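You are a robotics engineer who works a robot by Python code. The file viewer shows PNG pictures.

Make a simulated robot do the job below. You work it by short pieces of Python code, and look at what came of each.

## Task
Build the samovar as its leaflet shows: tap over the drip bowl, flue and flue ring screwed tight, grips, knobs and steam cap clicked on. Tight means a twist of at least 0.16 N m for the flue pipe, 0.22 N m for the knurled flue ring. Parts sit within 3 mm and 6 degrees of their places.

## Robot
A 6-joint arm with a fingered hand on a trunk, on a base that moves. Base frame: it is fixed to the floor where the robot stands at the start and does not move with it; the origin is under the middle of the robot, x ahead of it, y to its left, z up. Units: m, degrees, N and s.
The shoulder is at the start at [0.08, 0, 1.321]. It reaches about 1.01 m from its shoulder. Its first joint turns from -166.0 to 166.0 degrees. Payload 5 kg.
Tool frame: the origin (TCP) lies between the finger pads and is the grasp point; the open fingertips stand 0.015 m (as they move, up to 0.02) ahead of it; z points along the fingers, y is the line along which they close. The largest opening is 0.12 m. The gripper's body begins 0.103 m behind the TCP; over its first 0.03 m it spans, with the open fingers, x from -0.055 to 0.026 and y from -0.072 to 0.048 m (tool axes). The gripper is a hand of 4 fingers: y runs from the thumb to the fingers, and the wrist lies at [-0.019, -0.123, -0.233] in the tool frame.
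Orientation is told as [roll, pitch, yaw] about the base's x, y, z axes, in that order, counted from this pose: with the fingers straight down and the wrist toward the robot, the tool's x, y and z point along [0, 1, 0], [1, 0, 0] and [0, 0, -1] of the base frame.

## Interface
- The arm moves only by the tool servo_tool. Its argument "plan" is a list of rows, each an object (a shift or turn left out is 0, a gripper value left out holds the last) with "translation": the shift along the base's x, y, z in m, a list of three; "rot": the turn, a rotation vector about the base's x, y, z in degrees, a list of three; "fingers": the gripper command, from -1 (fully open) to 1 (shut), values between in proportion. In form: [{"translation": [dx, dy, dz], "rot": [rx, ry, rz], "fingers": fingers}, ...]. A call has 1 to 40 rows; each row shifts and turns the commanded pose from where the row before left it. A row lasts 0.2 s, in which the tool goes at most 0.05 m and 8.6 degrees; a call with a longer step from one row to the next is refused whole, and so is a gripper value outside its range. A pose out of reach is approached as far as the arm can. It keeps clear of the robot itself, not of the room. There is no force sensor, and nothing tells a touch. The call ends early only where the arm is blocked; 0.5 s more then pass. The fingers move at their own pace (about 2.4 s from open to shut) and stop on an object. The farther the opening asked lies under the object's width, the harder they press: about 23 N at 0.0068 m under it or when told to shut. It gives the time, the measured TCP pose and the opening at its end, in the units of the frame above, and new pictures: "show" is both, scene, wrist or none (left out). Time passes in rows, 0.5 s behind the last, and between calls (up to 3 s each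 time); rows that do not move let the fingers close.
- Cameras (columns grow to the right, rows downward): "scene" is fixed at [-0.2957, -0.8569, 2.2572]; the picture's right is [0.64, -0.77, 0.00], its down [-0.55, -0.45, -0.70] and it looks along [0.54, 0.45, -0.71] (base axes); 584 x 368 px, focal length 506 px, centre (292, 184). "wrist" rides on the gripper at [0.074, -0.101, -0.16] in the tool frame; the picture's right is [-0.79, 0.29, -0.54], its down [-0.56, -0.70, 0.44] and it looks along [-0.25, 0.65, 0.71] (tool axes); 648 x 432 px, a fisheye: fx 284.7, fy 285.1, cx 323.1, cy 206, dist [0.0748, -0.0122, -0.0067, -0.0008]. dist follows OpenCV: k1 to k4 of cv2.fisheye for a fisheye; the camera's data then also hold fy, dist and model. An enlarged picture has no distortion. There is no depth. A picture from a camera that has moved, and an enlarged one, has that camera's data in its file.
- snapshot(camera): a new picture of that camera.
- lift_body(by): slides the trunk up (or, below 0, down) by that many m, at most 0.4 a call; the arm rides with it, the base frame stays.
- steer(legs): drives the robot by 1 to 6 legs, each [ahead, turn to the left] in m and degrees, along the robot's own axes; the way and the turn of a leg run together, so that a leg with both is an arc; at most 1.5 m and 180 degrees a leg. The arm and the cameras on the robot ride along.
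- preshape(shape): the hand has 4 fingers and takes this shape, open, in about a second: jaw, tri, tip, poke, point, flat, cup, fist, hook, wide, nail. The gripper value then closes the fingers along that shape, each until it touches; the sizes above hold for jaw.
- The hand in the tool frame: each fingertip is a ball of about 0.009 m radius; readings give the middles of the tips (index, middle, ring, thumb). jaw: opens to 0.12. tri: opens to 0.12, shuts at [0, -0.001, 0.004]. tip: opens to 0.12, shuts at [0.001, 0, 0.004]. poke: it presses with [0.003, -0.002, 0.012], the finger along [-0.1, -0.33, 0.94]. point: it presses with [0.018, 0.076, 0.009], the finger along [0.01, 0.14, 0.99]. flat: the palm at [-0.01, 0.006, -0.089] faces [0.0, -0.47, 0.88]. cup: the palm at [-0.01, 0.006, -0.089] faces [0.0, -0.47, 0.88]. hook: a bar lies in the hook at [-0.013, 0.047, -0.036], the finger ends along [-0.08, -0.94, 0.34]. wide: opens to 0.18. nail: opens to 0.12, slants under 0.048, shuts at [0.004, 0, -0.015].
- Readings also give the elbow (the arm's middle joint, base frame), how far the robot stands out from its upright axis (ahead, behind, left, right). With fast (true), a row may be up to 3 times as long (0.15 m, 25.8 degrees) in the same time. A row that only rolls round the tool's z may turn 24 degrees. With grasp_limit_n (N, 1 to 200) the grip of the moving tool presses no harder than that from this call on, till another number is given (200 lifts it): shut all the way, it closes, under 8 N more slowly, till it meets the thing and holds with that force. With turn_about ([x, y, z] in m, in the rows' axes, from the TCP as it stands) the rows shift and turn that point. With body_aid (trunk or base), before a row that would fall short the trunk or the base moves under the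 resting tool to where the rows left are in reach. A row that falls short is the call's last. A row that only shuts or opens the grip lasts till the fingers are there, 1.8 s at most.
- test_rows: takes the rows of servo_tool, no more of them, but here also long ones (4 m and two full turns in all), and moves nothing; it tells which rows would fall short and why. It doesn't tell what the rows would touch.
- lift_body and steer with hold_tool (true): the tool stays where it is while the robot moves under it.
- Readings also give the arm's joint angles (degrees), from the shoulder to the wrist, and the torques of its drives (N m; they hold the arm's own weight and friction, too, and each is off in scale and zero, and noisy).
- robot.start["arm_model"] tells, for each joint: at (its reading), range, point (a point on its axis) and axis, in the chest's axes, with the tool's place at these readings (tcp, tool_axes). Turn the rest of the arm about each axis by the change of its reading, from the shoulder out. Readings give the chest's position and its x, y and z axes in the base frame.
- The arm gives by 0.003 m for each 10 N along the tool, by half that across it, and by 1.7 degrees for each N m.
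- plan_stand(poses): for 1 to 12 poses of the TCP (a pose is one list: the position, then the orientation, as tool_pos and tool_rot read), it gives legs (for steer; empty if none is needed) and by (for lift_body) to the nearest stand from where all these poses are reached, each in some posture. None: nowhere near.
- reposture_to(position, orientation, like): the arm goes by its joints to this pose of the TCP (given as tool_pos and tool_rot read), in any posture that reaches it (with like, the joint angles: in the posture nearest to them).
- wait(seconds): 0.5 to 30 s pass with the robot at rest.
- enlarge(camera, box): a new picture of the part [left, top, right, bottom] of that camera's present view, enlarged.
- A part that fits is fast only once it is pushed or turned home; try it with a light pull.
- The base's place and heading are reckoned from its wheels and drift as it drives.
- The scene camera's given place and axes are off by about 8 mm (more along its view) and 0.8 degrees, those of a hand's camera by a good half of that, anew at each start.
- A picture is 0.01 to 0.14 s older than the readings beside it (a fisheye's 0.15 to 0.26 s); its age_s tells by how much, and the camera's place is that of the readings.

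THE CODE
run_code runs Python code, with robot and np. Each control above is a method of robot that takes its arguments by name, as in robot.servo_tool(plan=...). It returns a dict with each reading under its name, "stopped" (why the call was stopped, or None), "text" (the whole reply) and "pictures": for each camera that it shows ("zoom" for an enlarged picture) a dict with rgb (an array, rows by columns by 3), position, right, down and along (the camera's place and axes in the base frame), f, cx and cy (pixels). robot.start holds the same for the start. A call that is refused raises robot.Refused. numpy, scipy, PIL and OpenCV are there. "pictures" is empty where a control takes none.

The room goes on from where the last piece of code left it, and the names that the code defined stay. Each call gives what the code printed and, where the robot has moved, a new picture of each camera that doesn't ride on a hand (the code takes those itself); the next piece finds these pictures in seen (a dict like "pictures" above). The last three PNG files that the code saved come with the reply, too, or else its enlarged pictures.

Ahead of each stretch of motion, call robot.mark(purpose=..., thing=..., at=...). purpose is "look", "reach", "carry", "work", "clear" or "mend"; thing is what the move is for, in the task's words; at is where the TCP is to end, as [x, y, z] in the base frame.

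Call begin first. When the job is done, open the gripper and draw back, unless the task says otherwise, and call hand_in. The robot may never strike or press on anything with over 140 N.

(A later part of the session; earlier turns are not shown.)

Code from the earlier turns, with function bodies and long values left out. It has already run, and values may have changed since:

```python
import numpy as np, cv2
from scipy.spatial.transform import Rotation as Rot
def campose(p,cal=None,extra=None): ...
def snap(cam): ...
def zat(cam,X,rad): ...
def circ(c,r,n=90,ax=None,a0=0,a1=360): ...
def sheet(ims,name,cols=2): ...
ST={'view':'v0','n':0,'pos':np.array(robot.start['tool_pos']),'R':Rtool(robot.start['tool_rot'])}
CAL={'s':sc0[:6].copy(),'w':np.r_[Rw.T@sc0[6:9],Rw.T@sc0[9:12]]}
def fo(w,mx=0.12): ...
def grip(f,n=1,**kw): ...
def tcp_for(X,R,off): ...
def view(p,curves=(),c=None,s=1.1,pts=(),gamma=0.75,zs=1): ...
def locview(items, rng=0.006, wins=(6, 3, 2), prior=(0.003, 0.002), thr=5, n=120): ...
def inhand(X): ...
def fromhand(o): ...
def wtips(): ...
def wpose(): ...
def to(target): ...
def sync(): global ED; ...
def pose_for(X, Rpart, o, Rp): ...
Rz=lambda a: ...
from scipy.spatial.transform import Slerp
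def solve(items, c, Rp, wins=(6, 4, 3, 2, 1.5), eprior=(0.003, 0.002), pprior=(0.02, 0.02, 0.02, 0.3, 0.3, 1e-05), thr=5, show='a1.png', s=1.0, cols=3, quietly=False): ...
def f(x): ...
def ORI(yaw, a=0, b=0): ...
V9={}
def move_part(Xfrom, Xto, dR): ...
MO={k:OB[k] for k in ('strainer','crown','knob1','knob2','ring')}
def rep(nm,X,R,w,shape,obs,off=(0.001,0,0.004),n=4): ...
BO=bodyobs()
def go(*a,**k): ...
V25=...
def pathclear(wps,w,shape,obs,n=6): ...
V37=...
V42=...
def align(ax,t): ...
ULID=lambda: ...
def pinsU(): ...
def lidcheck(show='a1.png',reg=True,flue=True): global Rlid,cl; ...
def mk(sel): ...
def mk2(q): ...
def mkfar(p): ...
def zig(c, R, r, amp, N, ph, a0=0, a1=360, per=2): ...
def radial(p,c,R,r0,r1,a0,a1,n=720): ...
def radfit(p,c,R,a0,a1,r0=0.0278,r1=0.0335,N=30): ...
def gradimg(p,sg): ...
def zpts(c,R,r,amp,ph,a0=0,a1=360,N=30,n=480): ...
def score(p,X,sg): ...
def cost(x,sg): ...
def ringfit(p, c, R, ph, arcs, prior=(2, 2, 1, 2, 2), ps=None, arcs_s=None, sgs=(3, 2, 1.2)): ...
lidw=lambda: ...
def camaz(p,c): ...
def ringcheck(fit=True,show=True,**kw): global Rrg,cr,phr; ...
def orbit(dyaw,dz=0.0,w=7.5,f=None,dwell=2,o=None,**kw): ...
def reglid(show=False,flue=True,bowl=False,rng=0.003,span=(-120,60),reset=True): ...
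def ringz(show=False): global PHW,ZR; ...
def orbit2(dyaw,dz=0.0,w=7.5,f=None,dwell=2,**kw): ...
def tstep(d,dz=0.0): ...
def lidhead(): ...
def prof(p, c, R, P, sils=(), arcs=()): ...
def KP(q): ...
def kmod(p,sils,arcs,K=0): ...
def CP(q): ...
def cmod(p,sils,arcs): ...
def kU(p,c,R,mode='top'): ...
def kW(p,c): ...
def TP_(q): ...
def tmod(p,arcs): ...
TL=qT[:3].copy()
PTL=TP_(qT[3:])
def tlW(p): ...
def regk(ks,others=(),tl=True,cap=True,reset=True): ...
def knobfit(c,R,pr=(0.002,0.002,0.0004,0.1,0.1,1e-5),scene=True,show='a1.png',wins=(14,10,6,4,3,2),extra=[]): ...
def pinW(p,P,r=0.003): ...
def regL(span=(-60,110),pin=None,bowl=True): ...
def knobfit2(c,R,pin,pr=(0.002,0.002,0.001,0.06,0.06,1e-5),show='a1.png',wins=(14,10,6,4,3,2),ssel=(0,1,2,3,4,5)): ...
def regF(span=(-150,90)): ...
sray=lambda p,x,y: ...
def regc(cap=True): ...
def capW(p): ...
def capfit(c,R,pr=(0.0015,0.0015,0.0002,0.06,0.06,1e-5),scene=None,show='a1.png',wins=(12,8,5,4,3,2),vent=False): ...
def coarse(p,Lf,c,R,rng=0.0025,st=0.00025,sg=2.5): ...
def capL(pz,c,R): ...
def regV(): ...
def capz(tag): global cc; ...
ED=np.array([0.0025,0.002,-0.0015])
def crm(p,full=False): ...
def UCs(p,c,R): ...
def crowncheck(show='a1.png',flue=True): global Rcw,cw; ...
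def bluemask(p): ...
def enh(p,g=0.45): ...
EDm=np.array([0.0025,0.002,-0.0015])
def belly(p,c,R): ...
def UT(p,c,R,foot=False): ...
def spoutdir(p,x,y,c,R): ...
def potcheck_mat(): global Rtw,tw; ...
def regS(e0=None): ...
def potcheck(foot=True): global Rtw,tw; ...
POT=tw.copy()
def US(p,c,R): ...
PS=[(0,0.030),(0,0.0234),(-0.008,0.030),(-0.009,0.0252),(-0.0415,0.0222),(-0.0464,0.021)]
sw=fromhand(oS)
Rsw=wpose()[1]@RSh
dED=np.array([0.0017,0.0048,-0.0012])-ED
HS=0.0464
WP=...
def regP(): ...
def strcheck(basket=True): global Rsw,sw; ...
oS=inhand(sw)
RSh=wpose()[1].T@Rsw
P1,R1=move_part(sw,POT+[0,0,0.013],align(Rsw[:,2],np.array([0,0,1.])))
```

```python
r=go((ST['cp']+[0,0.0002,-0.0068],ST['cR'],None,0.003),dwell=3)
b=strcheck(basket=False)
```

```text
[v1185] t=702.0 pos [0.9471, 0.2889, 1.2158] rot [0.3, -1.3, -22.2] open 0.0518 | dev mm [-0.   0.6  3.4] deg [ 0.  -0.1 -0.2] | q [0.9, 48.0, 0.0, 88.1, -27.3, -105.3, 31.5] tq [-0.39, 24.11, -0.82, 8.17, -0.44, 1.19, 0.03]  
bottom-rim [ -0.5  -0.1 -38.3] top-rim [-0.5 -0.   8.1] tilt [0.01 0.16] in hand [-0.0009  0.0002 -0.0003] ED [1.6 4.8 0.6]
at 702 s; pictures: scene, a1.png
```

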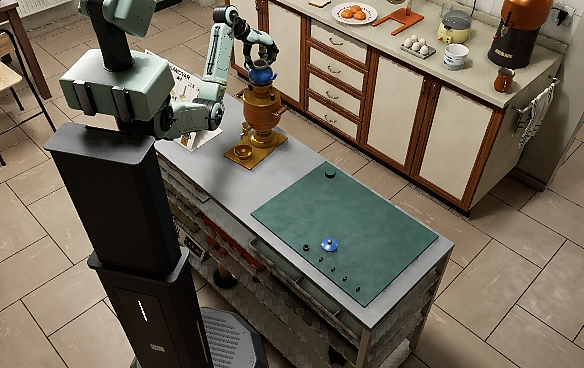

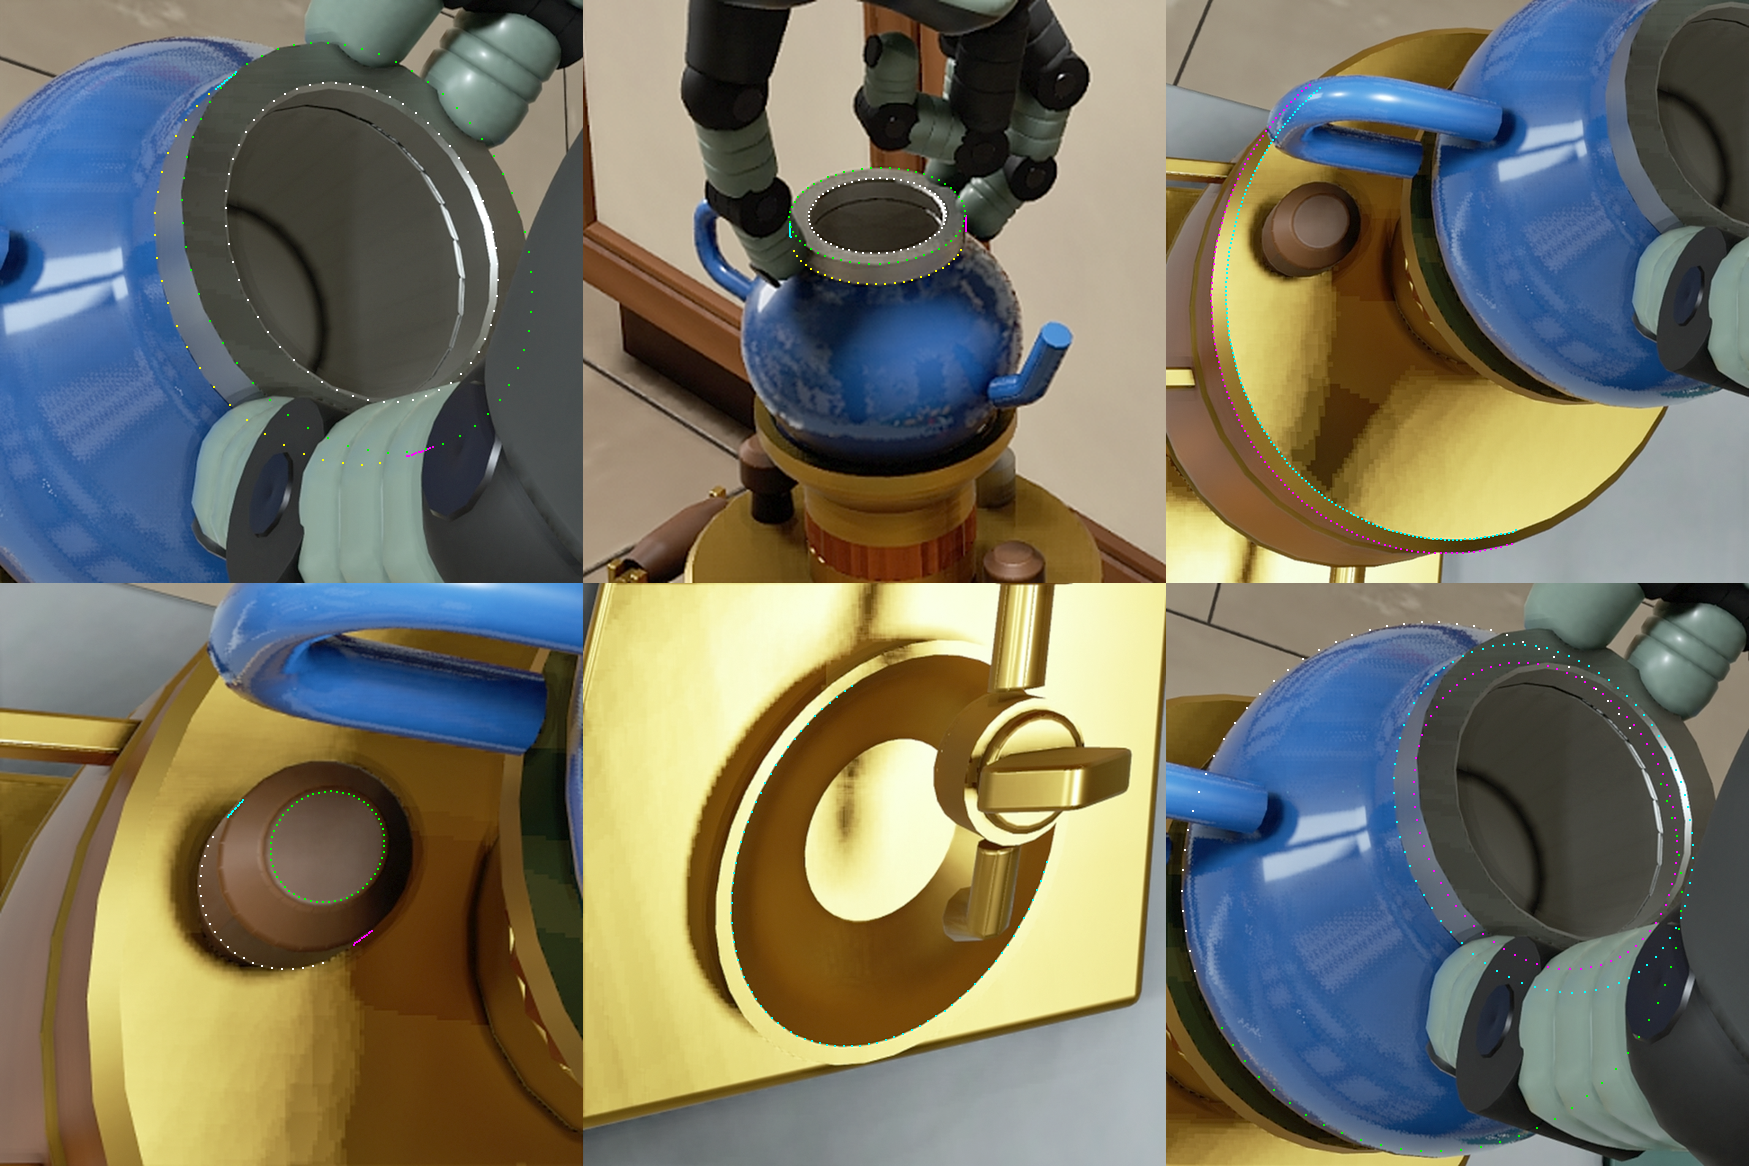

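```python
STR=sw.copy();print(STR,PTL)
BO['strainer']=(STR[0],STR[1],0.030,POT[2],STR[2]);MO.pop('strainer',None)
Rl=ORI(-22,1,0);OFFL=np.array([0,0.0012,0.0042])
XL=TL+[0,0,-0.0058]
PGl=tcp_for(XL,Rl,OFFL)
rep('lid',XL,Rl,0.028,'tri',MO,off=OFFL,n=6)
up=ST['cp']+[0,0,0.033]
WP=[(up,ST['cR'],None),(np.array([0.93,0.15,1.24]),Rl,fo(0.06)),(np.array([0.83,-0.07,1.10]),Rl,fo(0.045)),(np.array([0.685,-0.245,0.95]),Rl,fo(0.034)),(PGl-EDm+[0,0,0.035],Rl,fo(0.032),0.02)]
pathclear(WP,0.076,'tri',{**BO,**MO})
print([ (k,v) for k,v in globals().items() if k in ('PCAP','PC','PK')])
```

```text
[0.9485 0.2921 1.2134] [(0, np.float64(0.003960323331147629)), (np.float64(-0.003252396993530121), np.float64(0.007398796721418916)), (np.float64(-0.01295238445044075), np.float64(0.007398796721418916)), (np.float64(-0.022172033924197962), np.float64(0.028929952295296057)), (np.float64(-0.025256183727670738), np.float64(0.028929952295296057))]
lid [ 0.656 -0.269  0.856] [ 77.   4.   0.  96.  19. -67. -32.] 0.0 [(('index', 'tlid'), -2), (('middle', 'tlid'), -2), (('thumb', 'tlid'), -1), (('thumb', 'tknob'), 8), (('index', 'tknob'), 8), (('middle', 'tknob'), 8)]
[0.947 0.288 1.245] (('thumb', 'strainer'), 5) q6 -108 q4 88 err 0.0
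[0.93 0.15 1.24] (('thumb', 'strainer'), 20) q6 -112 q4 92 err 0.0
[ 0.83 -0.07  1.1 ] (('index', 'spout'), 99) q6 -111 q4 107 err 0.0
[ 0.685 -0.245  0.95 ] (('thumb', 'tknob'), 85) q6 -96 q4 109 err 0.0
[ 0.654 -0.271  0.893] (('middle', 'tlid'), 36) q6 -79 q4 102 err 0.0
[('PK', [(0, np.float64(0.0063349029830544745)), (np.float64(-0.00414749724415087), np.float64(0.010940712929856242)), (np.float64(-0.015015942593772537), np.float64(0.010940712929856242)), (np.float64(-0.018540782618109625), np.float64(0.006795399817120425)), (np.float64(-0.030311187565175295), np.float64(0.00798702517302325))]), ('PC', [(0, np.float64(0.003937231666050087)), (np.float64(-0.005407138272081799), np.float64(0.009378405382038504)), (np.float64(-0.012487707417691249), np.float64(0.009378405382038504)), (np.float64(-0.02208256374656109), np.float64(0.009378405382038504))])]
at 702 s; pictures: none, as the robot has not moved
```

```python
pics=[V['tlid'] for V in (V9,V25,V37,V42)]
def domec(p):
    a=np.radians(camaz(p,TL));t=np.array([-np.sin(a),np.cos(a),0])
    return [np.array([TL+t*s_+[0,0,z] for s_ in np.linspace(-0.03,0.03,31)]) for z in (-0.013,-0.016,-0.019,-0.0222)]+[circ(TL+[0,0,-0.0314],0.0215,60)]
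sheet([view(p,domec(p),s=1.3,gamma=0.6) for p in pics],'a1.png',cols=2)
print([campose(p)[1].round(2) for p in pics])
```

```text
[array([ 0.41, -0.29,  0.96]), array([ 0.49, -0.17,  0.99]), array([ 0.44, -0.39,  1.03]), array([0.97, 0.18, 1.26])]
at 702 s; pictures: a1.png
```

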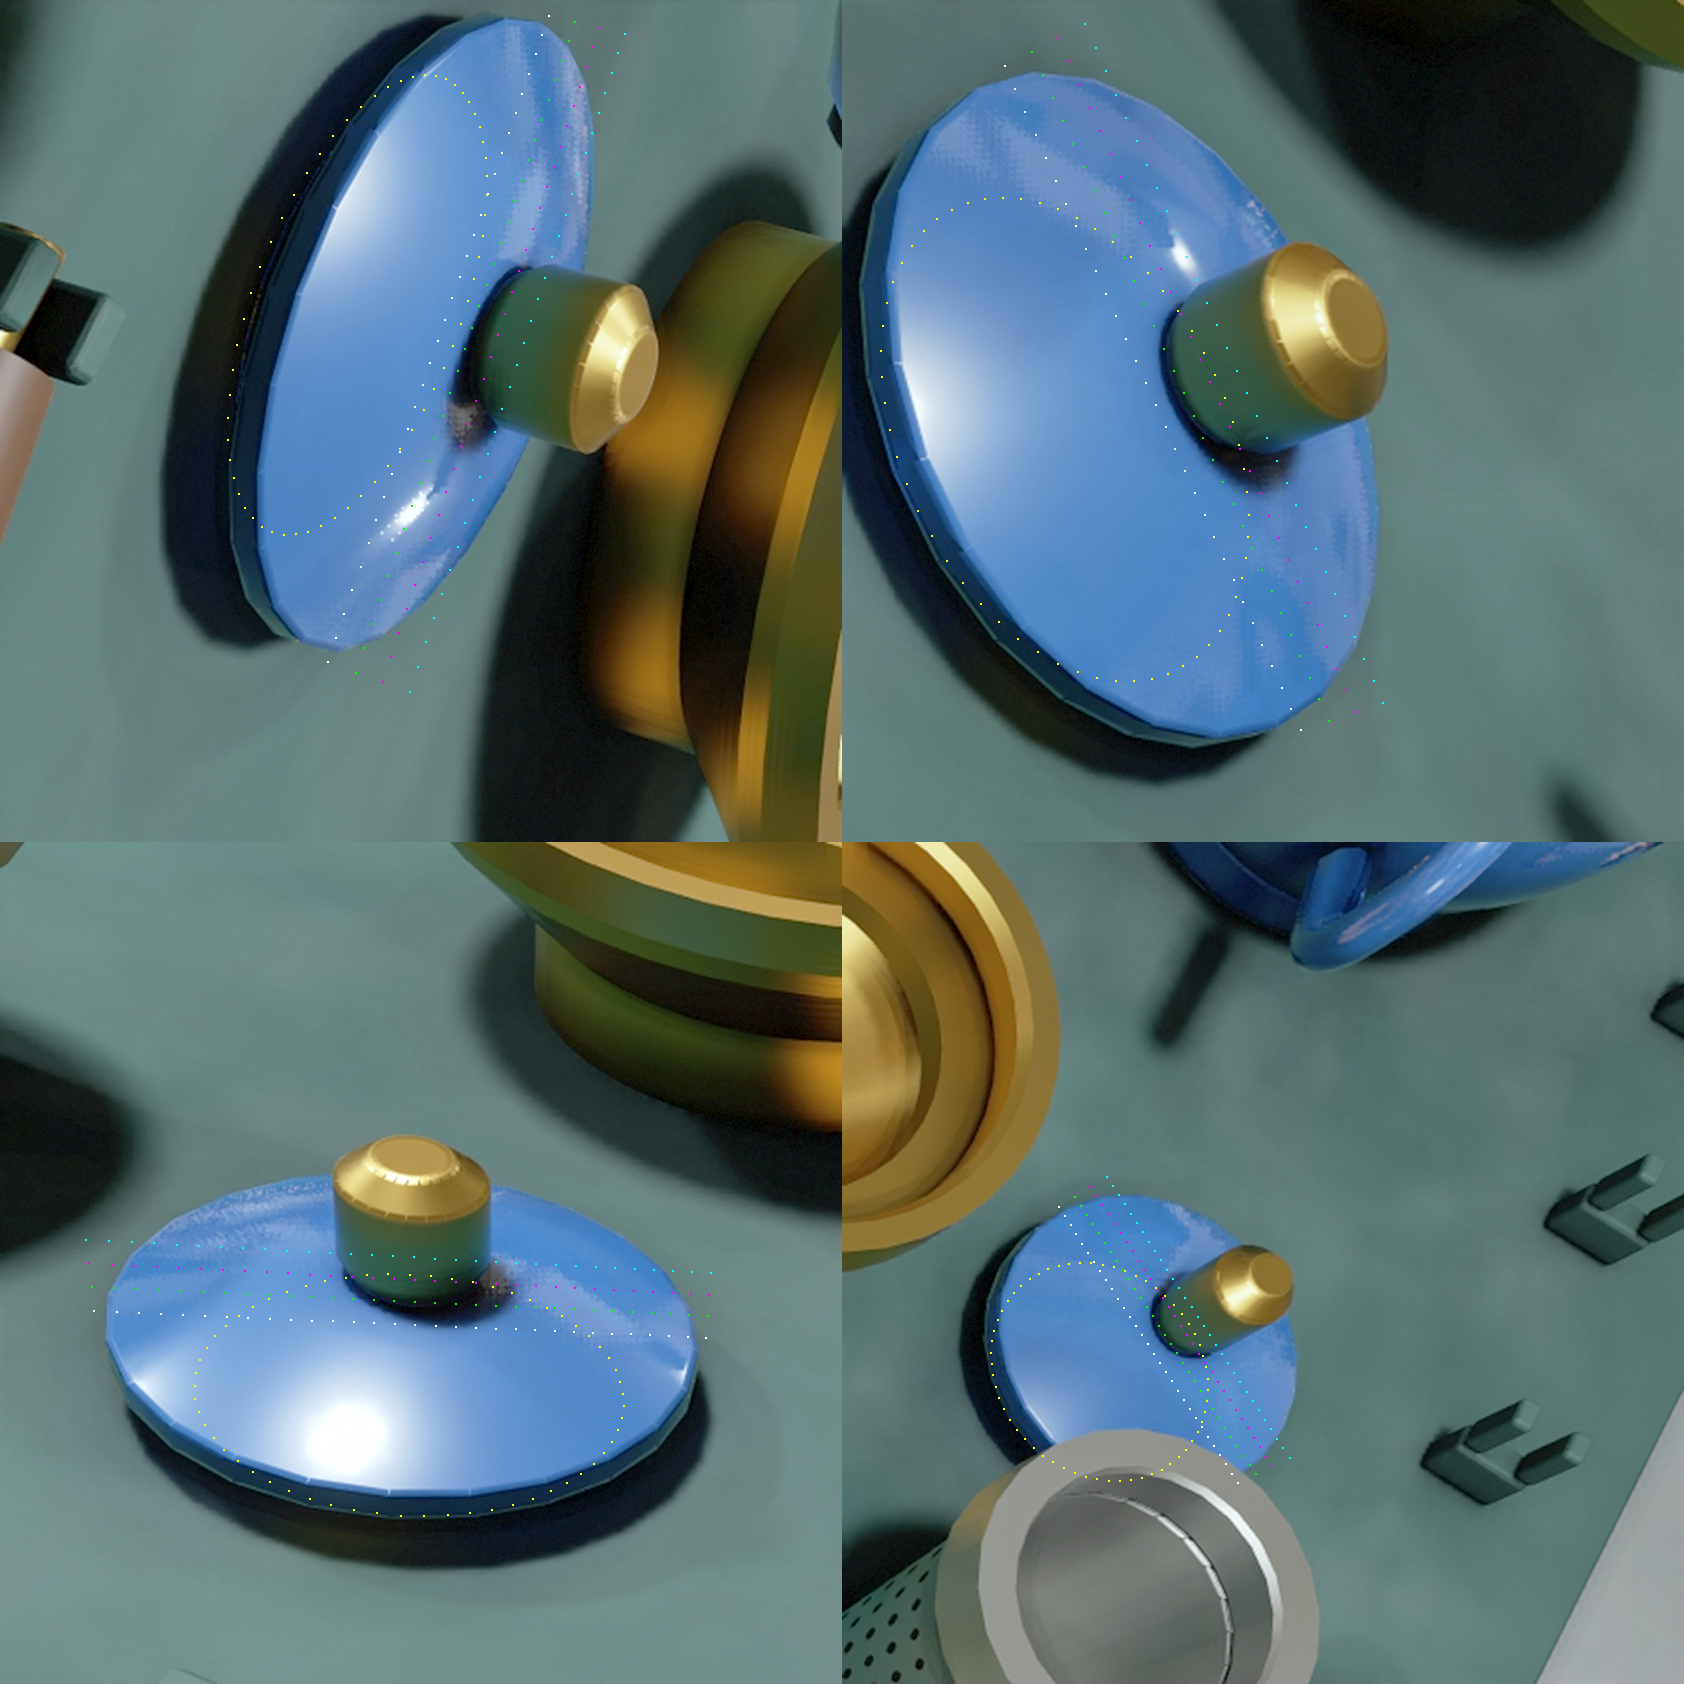

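```python
XL=TL+[0,0,-0.0068];PGl=tcp_for(XL,Rl,OFFL)
WP[-1]=(PGl-EDm+[0,0,0.03],Rl,fo(0.032),0.02)
robot.mark(purpose='clear',thing='strainer',at=[0.949,0.292,1.246])
r=grip(fo(0.074))
r=go((up,ST['cR'],None,0.02),dwell=0)
robot.mark(purpose='reach',thing='teapot lid',at=[float(x) for x in PGl])
r=go(*WP[1:],v=0.045,dwell=3)
CAL[ST['view']]=np.r_[0.002,0.002,-0.003,0,0,0]
it=regk([],others=(),tl=True,cap=False);sync()
print([inhand(t).round(4) for t in wtips()],inhand(XL))
pzs=zat('scene',POT+[0,0,-0.03],0.075)
sheet([view(p,c,s=0.9) for p,c in it]+[view(pzs,[POT+u for u in belly(pzs,POT,np.eye(3))]+[STR+u for u in prof(pzs,STR,np.eye(3),PS,[(0,2)],[(0,0,359),(1,0,359),(2,-75,75)])],s=1.0),view(snap('wrist'),s=1.0)],'a1.png',cols=3)
```

```text
[v1186] t=703.5 pos [0.9478, 0.2871, 1.2148] rot [0.3, -1.3, -22.2] open 0.0722 | dev mm [ 0.7 -1.2  2.4] deg [ 0.  -0.1 -0.2] | q [0.9, 47.9, 0.0, 88.1, -27.3, -105.2, 31.5] tq [-0.6, 25.04, -1.33, 9.75, -0.41, 1.39, 0.1]  
[v1187] t=704.8 pos [0.9486, 0.2893, 1.2474] rot [0.3, -1.3, -22.2] open 0.0726 | dev mm [1.5 1.  2. ] deg [ 0.  -0.1 -0.2] | q [0.8, 51.1, 0.0, 88.0, -27.8, -108.1, 30.0] tq [-1.21, 25.75, -1.33, 9.4, -0.56, 1.51, 0.08]  
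[v1188] t=709.9 pos [0.6539, -0.2707, 0.8891] rot [0.0, -1.1, -22.2] open 0.0327 | dev mm [0.3 0.5 2.2] deg [-0.  -0.1 -0.2] | q [76.6, 3.9, 0.0, 101.2, 18.8, -71.7, -30.3] tq [-0.12, 11.58, -1.01, 12.74, 0.76, 1.29, 0.04]  
view v1188 mm [ 1.6  2.3 -4.4] deg [ 0.01 -0.01  0.  ] +- [0.2 0.2 0.4] [10, 8, 30, 16, 10, 17, 14, 1, 6]
ED [ 2.8  2.6 -1.2]
[array([0.0117, 0.025 , 0.0054]), array([-0.0112,  0.0248,  0.0048]), array([-0.033 , -0.0081, -0.0658]), array([-0.0001, -0.0265,  0.0025])] [-0.0007  0.0004  0.0345]
at 710 s; pictures: scene, a1.png
```

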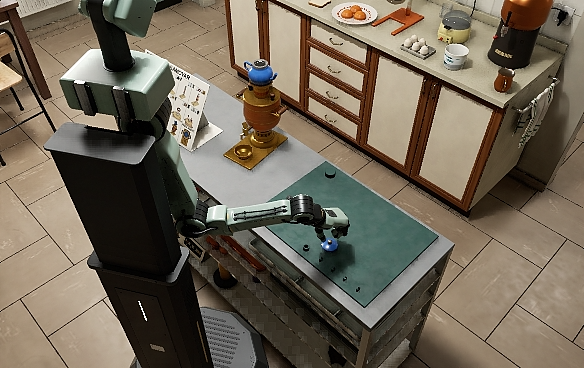

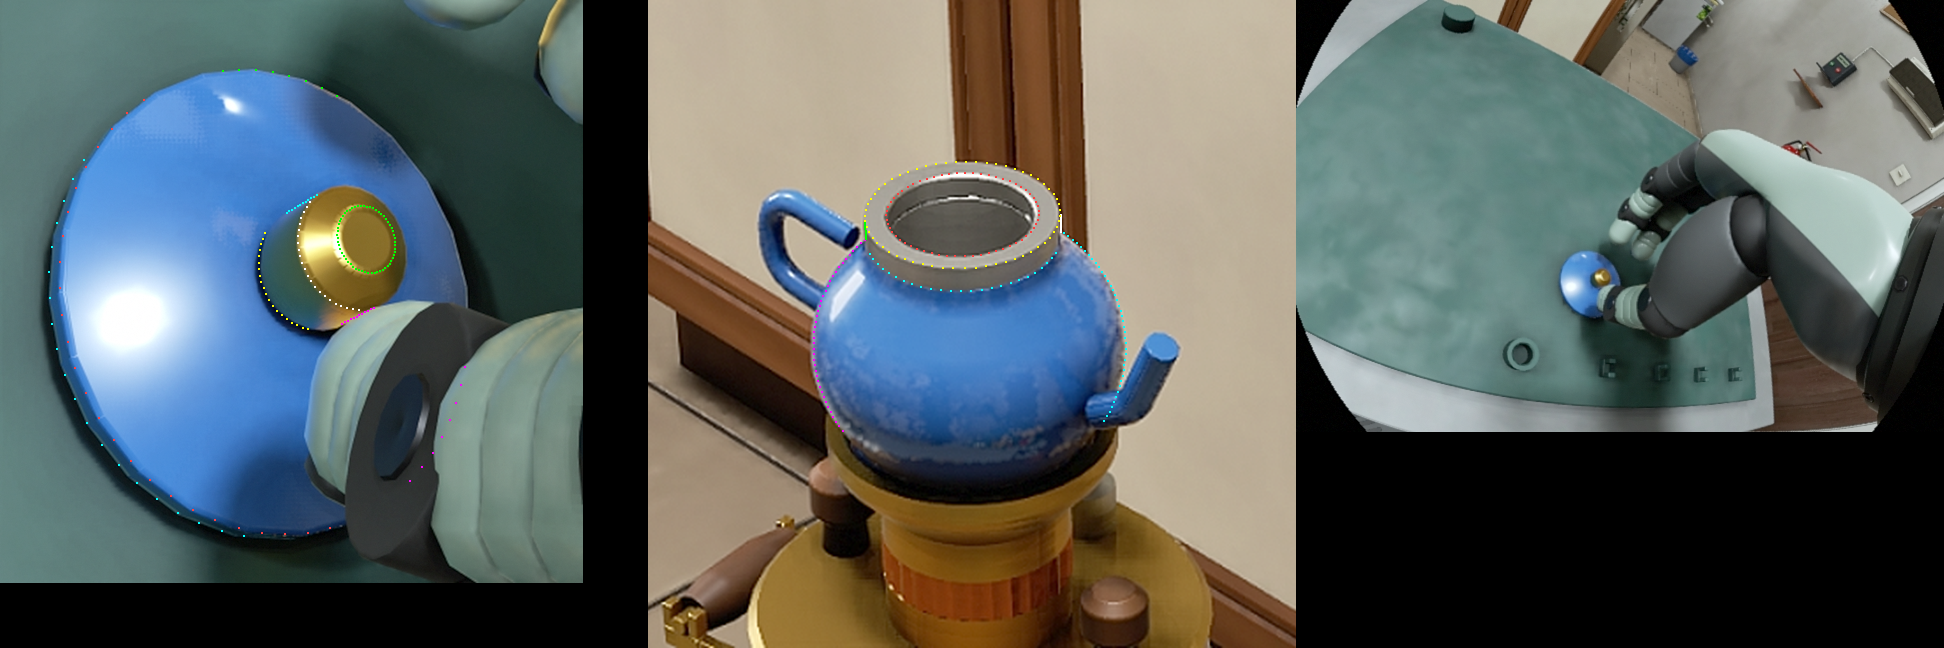

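```python
Rl=ORI(-22,2,0);OFFL=np.array([0.0002,0.0018,0.0044]);PGl=tcp_for(XL,Rl,OFFL)
Pg=to(PGl)+[0,0,-0.0005];print(Pg-ST['cp'])
r=go((Pg+[0,0,0.012],Rl,fo(0.026),0.01),(Pg,Rl,fo(0.024),0.005),dwell=3)
CAL[ST['view']]=np.r_[0.0016,0.0022,-0.004,0,0,0]
it=regk([],others=(),tl=True,cap=False,reset=False);sync()
print([inhand(t).round(4) for t in wtips()],inhand(XL))
print('gaps',[round((np.hypot(*(t-TL)[:2])-0.0074-0.009)*1e3,1) for t in wtips()],[round(t[2]-TL[2],4) for t in wtips()])
pzs=zat('scene',TL+[0,0,-0.005],0.05)
sheet([view(p,c,s=1.0) for p,c in it]+[view(pzs,tlW(pzs),s=1.0,pts=list(wtips()))],'a1.png',cols=3)
```

```text
[-0.001  -0.0005 -0.0306]
[v1189] t=712.0 pos [0.6548, -0.272, 0.8585] rot [0.0, -2.0, -22.2] open 0.0238 | dev mm [ 2.2 -0.3  2.2] deg [-0.  -0.  -0.2] | q [77.1, 3.0, 0.0, 96.8, 20.4, -66.1, -32.9] tq [-0.14, 10.99, -1.17, 11.7, 0.93, 1.28, 0.01]  
view v1189 mm [ 1.3  1.5 -4.5] deg [ 0.01 -0.01  0.  ] +- [0.2 0.2 0.4] [3, 2, 29, 19, 6, 15, 17, 0, 2]
ED [ 2.9  1.9 -1.3]
[array([0.0117, 0.0207, 0.006 ]), array([-0.011 ,  0.0209,  0.0046]), array([-0.033 , -0.0081, -0.0658]), array([ 0.0005, -0.0224,  0.003 ])] [0.0007 0.0014 0.0038]
gaps [np.float64(5.8), np.float64(6.4), np.float64(19.5), np.float64(7.4)] [np.float64(-0.0082), np.float64(-0.0069), np.float64(0.0624), np.float64(-0.0069)]
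at 712 s; pictures: scene, a1.png
```

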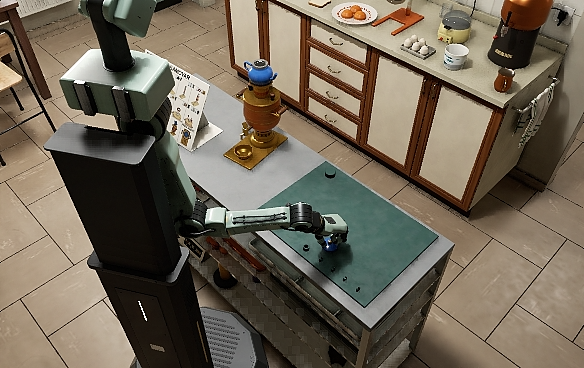

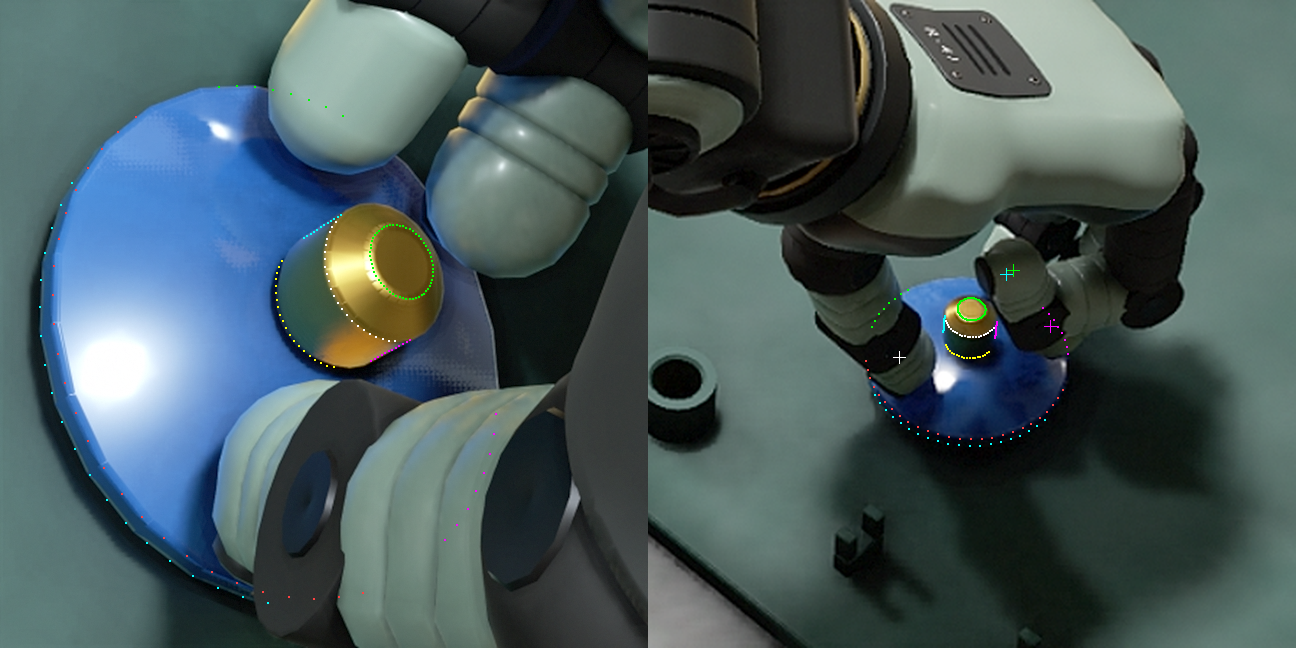

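```python
r=grip(1,grasp_limit_n=6)
r=grip(1,n=2,grasp_limit_n=10)
def UL(p,c,R): return prof(p,c,R,PTL,[(1,2)],[(0,0,359),(1,-80,80),(3,-110,110),(4,-70,70)])
CAL[ST['view']]=np.r_[0.0013,0.0017,-0.0044,0,0,0]
pz=zat('wrist',TL+[0,0,-0.015],0.04);it=[(pz,[TL+u for u in UL(pz,TL,np.eye(3))])]
pzs=zat('scene',TL+[0,0,-0.005],0.05)
locview(it,rng=0.003);sync()
print([inhand(t).round(4) for t in wtips()],inhand(TL))
print('gaps',[round((np.hypot(*(t-TL)[:2])-0.0074-0.009)*1e3,1) for t in wtips()],[round(t[2]-TL[2],4) for t in wtips()])
sheet([view(p,c,s=1.2) for p,c in it]+[view(pzs,tlW(pzs),s=1.2)],'a1.png',cols=2)
```

```text
[v1190] t=713.3 pos [0.6542, -0.2709, 0.8599] rot [0.1, -2.2, -22.1] open 0.0039 | dev mm [1.6 0.8 3.6] deg [ 0.  -0.2 -0.1] | q [77.1, 3.0, 0.0, 96.9, 20.4, -66.2, -32.9] tq [-0.79, 10.35, -1.44, 10.86, 0.95, 1.04, -0.05]  
[v1191] t=714.2 pos [0.6541, -0.2711, 0.8602] rot [0.1, -2.3, -22.2] open 0.0024 | dev mm [1.5 0.6 3.9] deg [-0.  -0.3 -0.2] | q [77.2, 3.0, 0.0, 96.8, 20.5, -66.1, -33.0] tq [-0.77, 10.78, -0.7, 9.93, 0.73, 0.95, -0.06]  
view v1191 mm [ 4.5  1.5 -5.7] deg [-0.01 -0.    0.  ] +- [0.1 0.2 0.4] [7, 1, 23, 5, 18, 12]
ED [ 5.4  1.  -2. ]
[array([0.0128, 0.009 , 0.0063]), array([-0.0117,  0.0075,  0.0042]), array([-0.0332, -0.0067, -0.0758]), array([-0.0009, -0.0148,  0.0038])] [ 0.0006 -0.001  -0.0037]
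gaps [np.float64(-0.4), np.float64(-1.3), np.float64(18.5), np.float64(-2.8)] [np.float64(-0.0096), np.float64(-0.0076), np.float64(0.0718), np.float64(-0.0081)]
at 714 s; pictures: scene, a1.png
```

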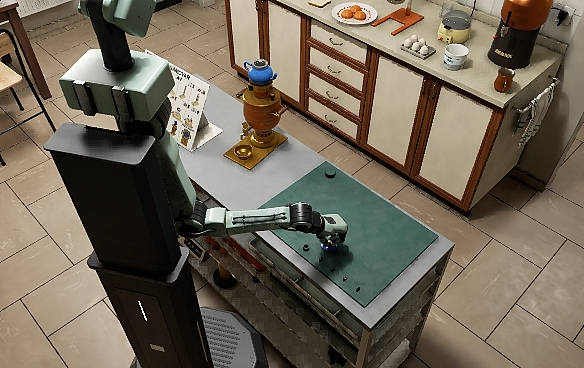

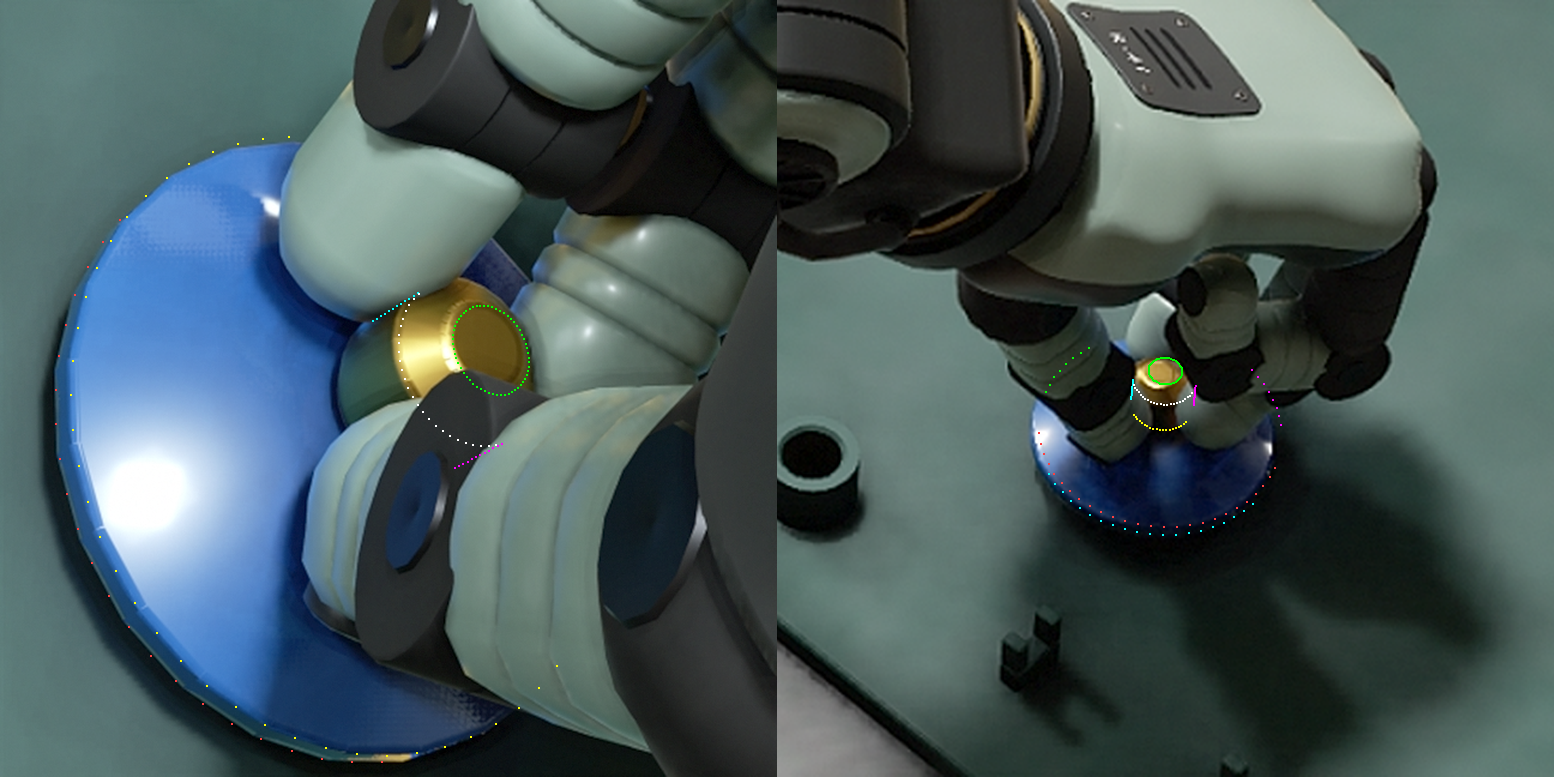

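```python
oL=inhand(TL);RLh=wpose()[1].T@np.eye(3)
robot.mark(purpose='carry',thing='teapot lid',at=[0.949,0.292,1.236])
r=go((ST['cp']+[0,0,0.024],Rl,None,0.01),dwell=2)
CAL[ST['view']]=np.r_[0.0016,0.0022,-0.004,0,0,0]
lw=fromhand(oL);Rlw=wpose()[1]@RLh
pz=zat('wrist',lw+[0,0,-0.015],0.04);pzs=zat('scene',lw+[0,0,-0.005],0.05)
lw,Rlw=solve([(pz,UL(pz,lw,Rlw),[])],lw,Rlw,wins=(16,10,6,4,3,2),eprior=(1e-5,1e-5),pprior=(0.001,0.001,0.002,0.08,0.08,1e-5),thr=3,show='a1.png',s=1.2,cols=1)
print(np.degrees(Rlw[:2,2]),inhand(lw),oL,[inhand(t).round(4) for t in wtips()])
sheet([view(pzs,[lw+u@Rlw.T for u in UL(pzs,lw,Rlw)],s=1.2)],'a2.png',cols=1)
```

```text
[v1192] t=716.1 pos [0.6544, -0.2705, 0.8832] rot [-0.1, -2.1, -22.1] open 0.0034 | dev mm [1.8 1.2 2.9] deg [-0.1 -0.1 -0.1] | q [77.0, 3.3, 0.0, 100.5, 19.8, -69.9, -31.4] tq [-0.23, 11.93, -0.62, 12.44, 0.93, 1.21, 0.07]  
c [ 0.6549 -0.2666  0.8845] tilt [-1.87  2.9 ] hd -0.03 +- [0.1 0.2 0.3] [0.32 0.22 0.  ] | e [ 1.6  2.2 -4. ] [ 0. -0.  0.] [4, 4, 53, 9, 24, 20]
[2.8961 1.8653] [ 0.0023 -0.0011 -0.0061] [ 0.0006 -0.001  -0.0037] [array([0.0126, 0.0095, 0.0051]), array([-0.0115,  0.008 ,  0.0037]), array([-0.0334, -0.0054, -0.0779]), array([ 0.0004, -0.0152,  0.0024])]
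at 716 s; pictures: scene, a1.png, a2.png
```

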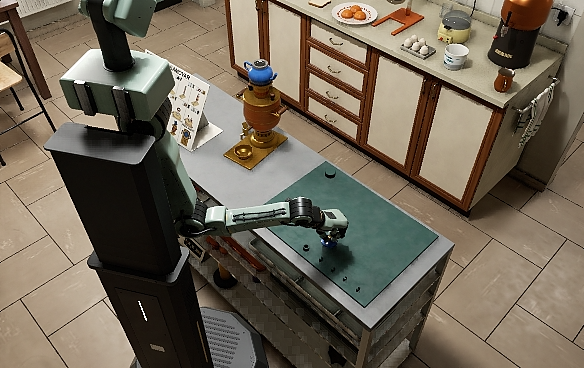

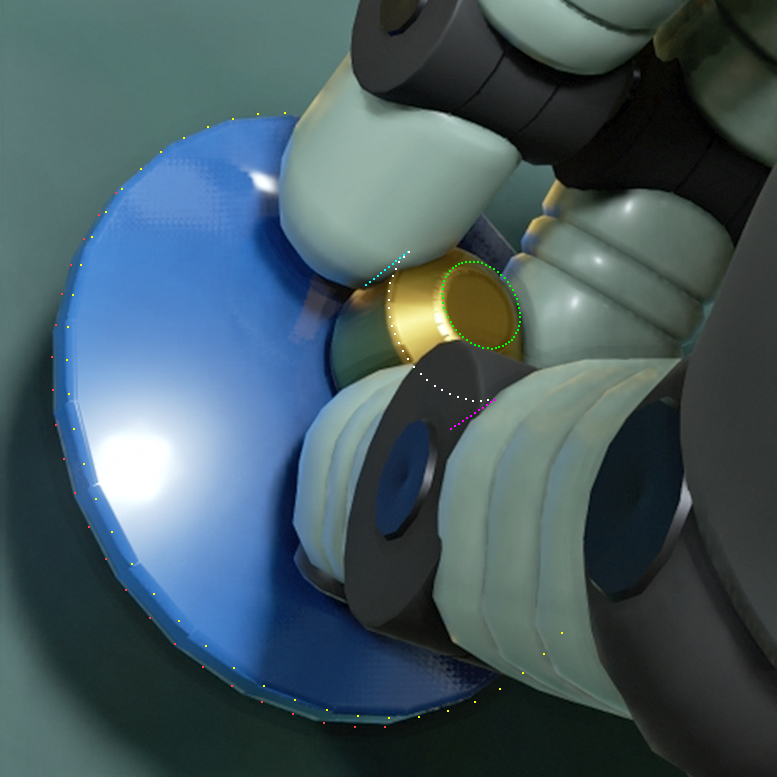

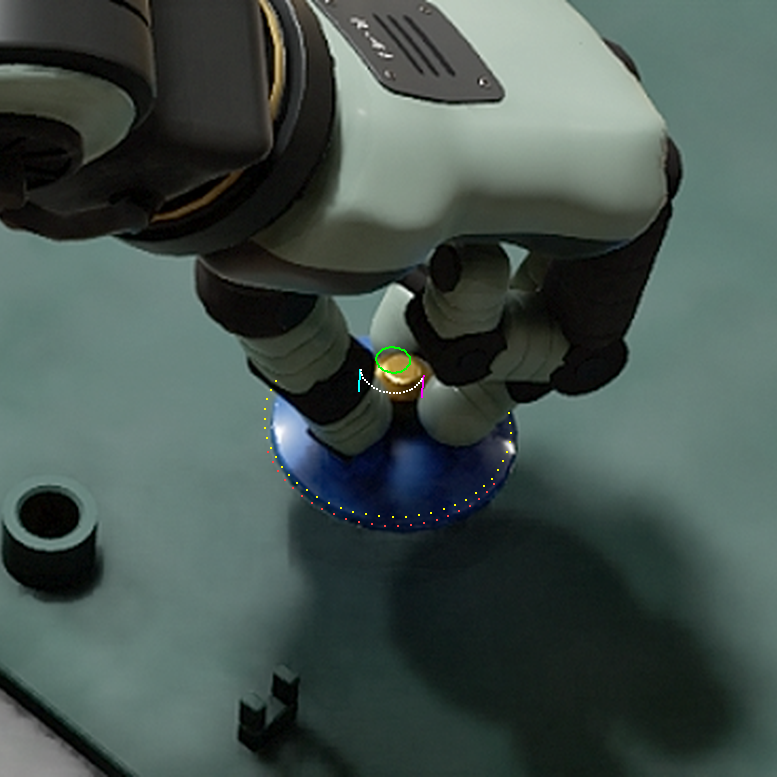

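```python
lw=lw+[0.0004,-0.0012,-0.0014]
lw,Rlw=solve([(pz,UL(pz,lw,Rlw),[]),(pzs,UL(pzs,lw,Rlw),[])],lw,Rlw,wins=(8,6,4,3,2),eprior=(0.0005,1e-5),pprior=(0.002,0.002,0.002,0.05,0.05,1e-5),thr=3,show='a2.png',s=1.0,cols=2)
print(np.degrees(Rlw[:2,2]),inhand(lw))
oL=inhand(lw);RLh=wpose()[1].T@Rlw;sync();dED=np.array([0.002,0.0048,-0.0012])-ED
HL=0.0314
Pf,Rf=pose_for(STR+[0,0,HL+0.009],np.eye(3),oL,RLh);Pf=Pf-dED
sl=Slerp([0,1],Rot.from_matrix([ST['cR'],Rf]))
WP=[(ST['cp']+[0.03,0.025,0.09],sl(0.1).as_matrix(),None),(np.array([0.85,-0.05,1.13]),sl(0.5).as_matrix(),None),(np.array([0.94,0.13,1.245]),sl(0.9).as_matrix(),None),(Pf+[0,-0.035,0.012],Rf,None),(Pf,Rf,None,0.012)]
pathclear(WP,0.01,'tri',BO)
```

```text
c [ 0.6563 -0.269   0.8822] tilt [0.67 3.33] hd 0.11 +- [0.3 0.2 0.4] [0.26 0.17 0.  ] | e [ 2.2  1.3 -4. ] [ 0. -0. -0.] [4, 4, 51, 8, 23, 21, 12, 5, 59, 19, 35, 23]
[ 3.3272 -0.6693] [ 0.0011  0.0001 -0.0037]
ED [ 3.3  1.7 -1.8]
[ 0.683 -0.247  0.97 ] (('cam', 'f-1-1110'), 425) q6 -82 q4 103 err 0.0
[ 0.85 -0.05  1.13] (('cam', 'spout'), 215) q6 -100 q4 116 err 0.0
[0.94  0.13  1.245] (('index', 'spout'), 73) q6 -108 q4 103 err 0.0
[0.946 0.251 1.263] (('thumb', 'strainer'), 35) q6 -108 q4 95 err 0.0
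[0.946 0.286 1.251] (('thumb', 'strainer'), 23) q6 -107 q4 92 err 0.0
at 716 s; pictures: a2.png
```

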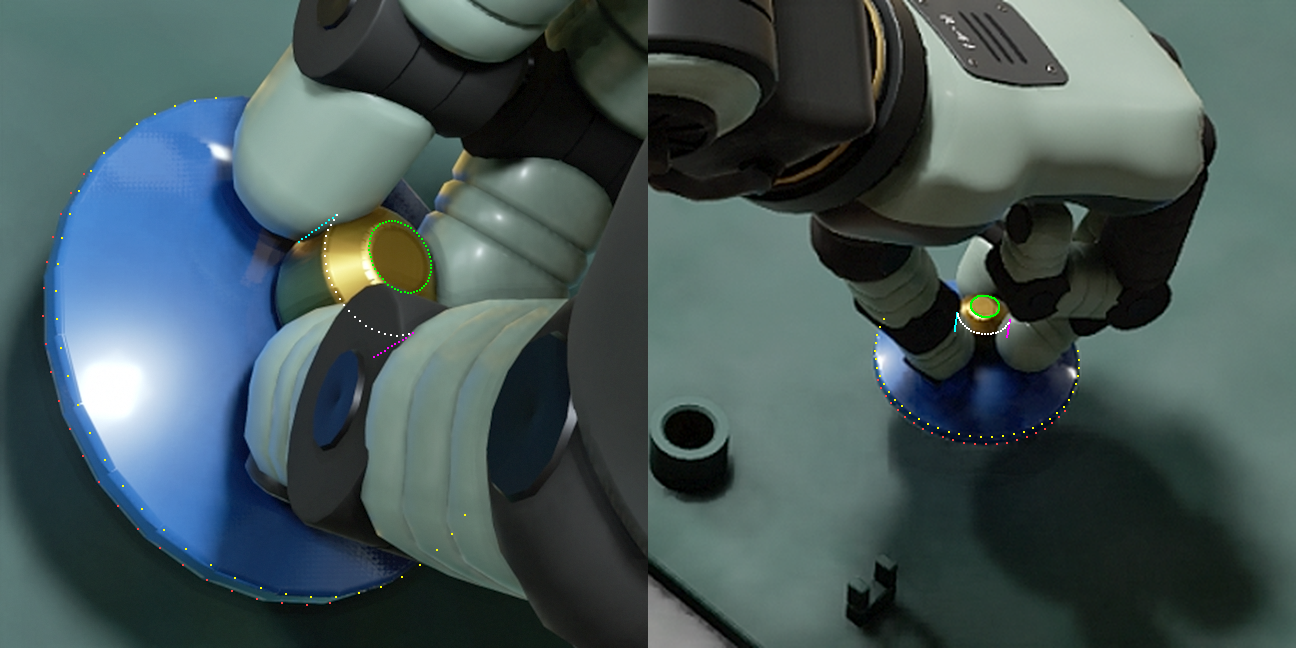

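```python
r=go(*WP,v=0.04,dwell=3)
def lidcheck():
    global lw,Rlw
    fixed=regS(np.r_[0.0012,0.005,-0.0035,0,0,0])
    pp=zat('wrist',POT+[0,0,-0.025],0.06);a=camaz(pp,STR)
    fixed.append((pp,[POT+u for u in belly(pp,POT,np.eye(3))]+[circ(STR,0.030,40,a0=a-70,a1=a+70),circ(STR+[0,0,-0.008],0.030,40,a0=a-60,a1=a+60)]))
    lw=fromhand(oL);Rlw=wpose()[1]@RLh
    pz=zat('wrist',lw+[0,0,-0.02],0.042);pzs=zat('scene',lw+[0,0,-0.02],0.05)
    lw,Rlw=solve([(pz,UL(pz,lw,Rlw),[]),(pzs,UL(pzs,lw,Rlw),[])]+[(p,[],c) for p,c in fixed],lw,Rlw,wins=(12,8,5,3,2),eprior=(0.002,0.002),pprior=(0.002,0.002,0.002,0.04,0.04,1e-5),thr=3,show='a1.png',s=0.9,cols=3,quietly=True)
    b=lw-Rlw[:,2]*HL;print('plug-strainer',((b-STR)*1e3).round(1),'knob',lw.round(4),'tilt',np.degrees(Rlw[:2,2]).round(2),'in hand',inhand(lw),'ED',((wpose()[0]-ST['cp'])*1e3).round(1));return b
b=lidcheck()
```

```text
[v1193] t=721.7 pos [0.9463, 0.2871, 1.2556] rot [0.8, -5.5, -22.4] open 0.0033 | dev mm [-0.1  0.8  4.4] deg [ 0.1 -0.2 -0.3] | q [-0.1, 49.2, 0.0, 91.8, -30.5, -106.1, 29.4] tq [-0.56, 24.88, -0.45, 8.78, -0.6, 1.46, -0.06]  
plug-strainer [ 0.3 -1.   9.1] knob [0.9487 0.2917 1.2539] tilt [-0.1   1.12] in hand [ 0.0004  0.0011 -0.0019] ED [1.4 5.5 0.7]
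at 722 s; pictures: scene, a1.png
```

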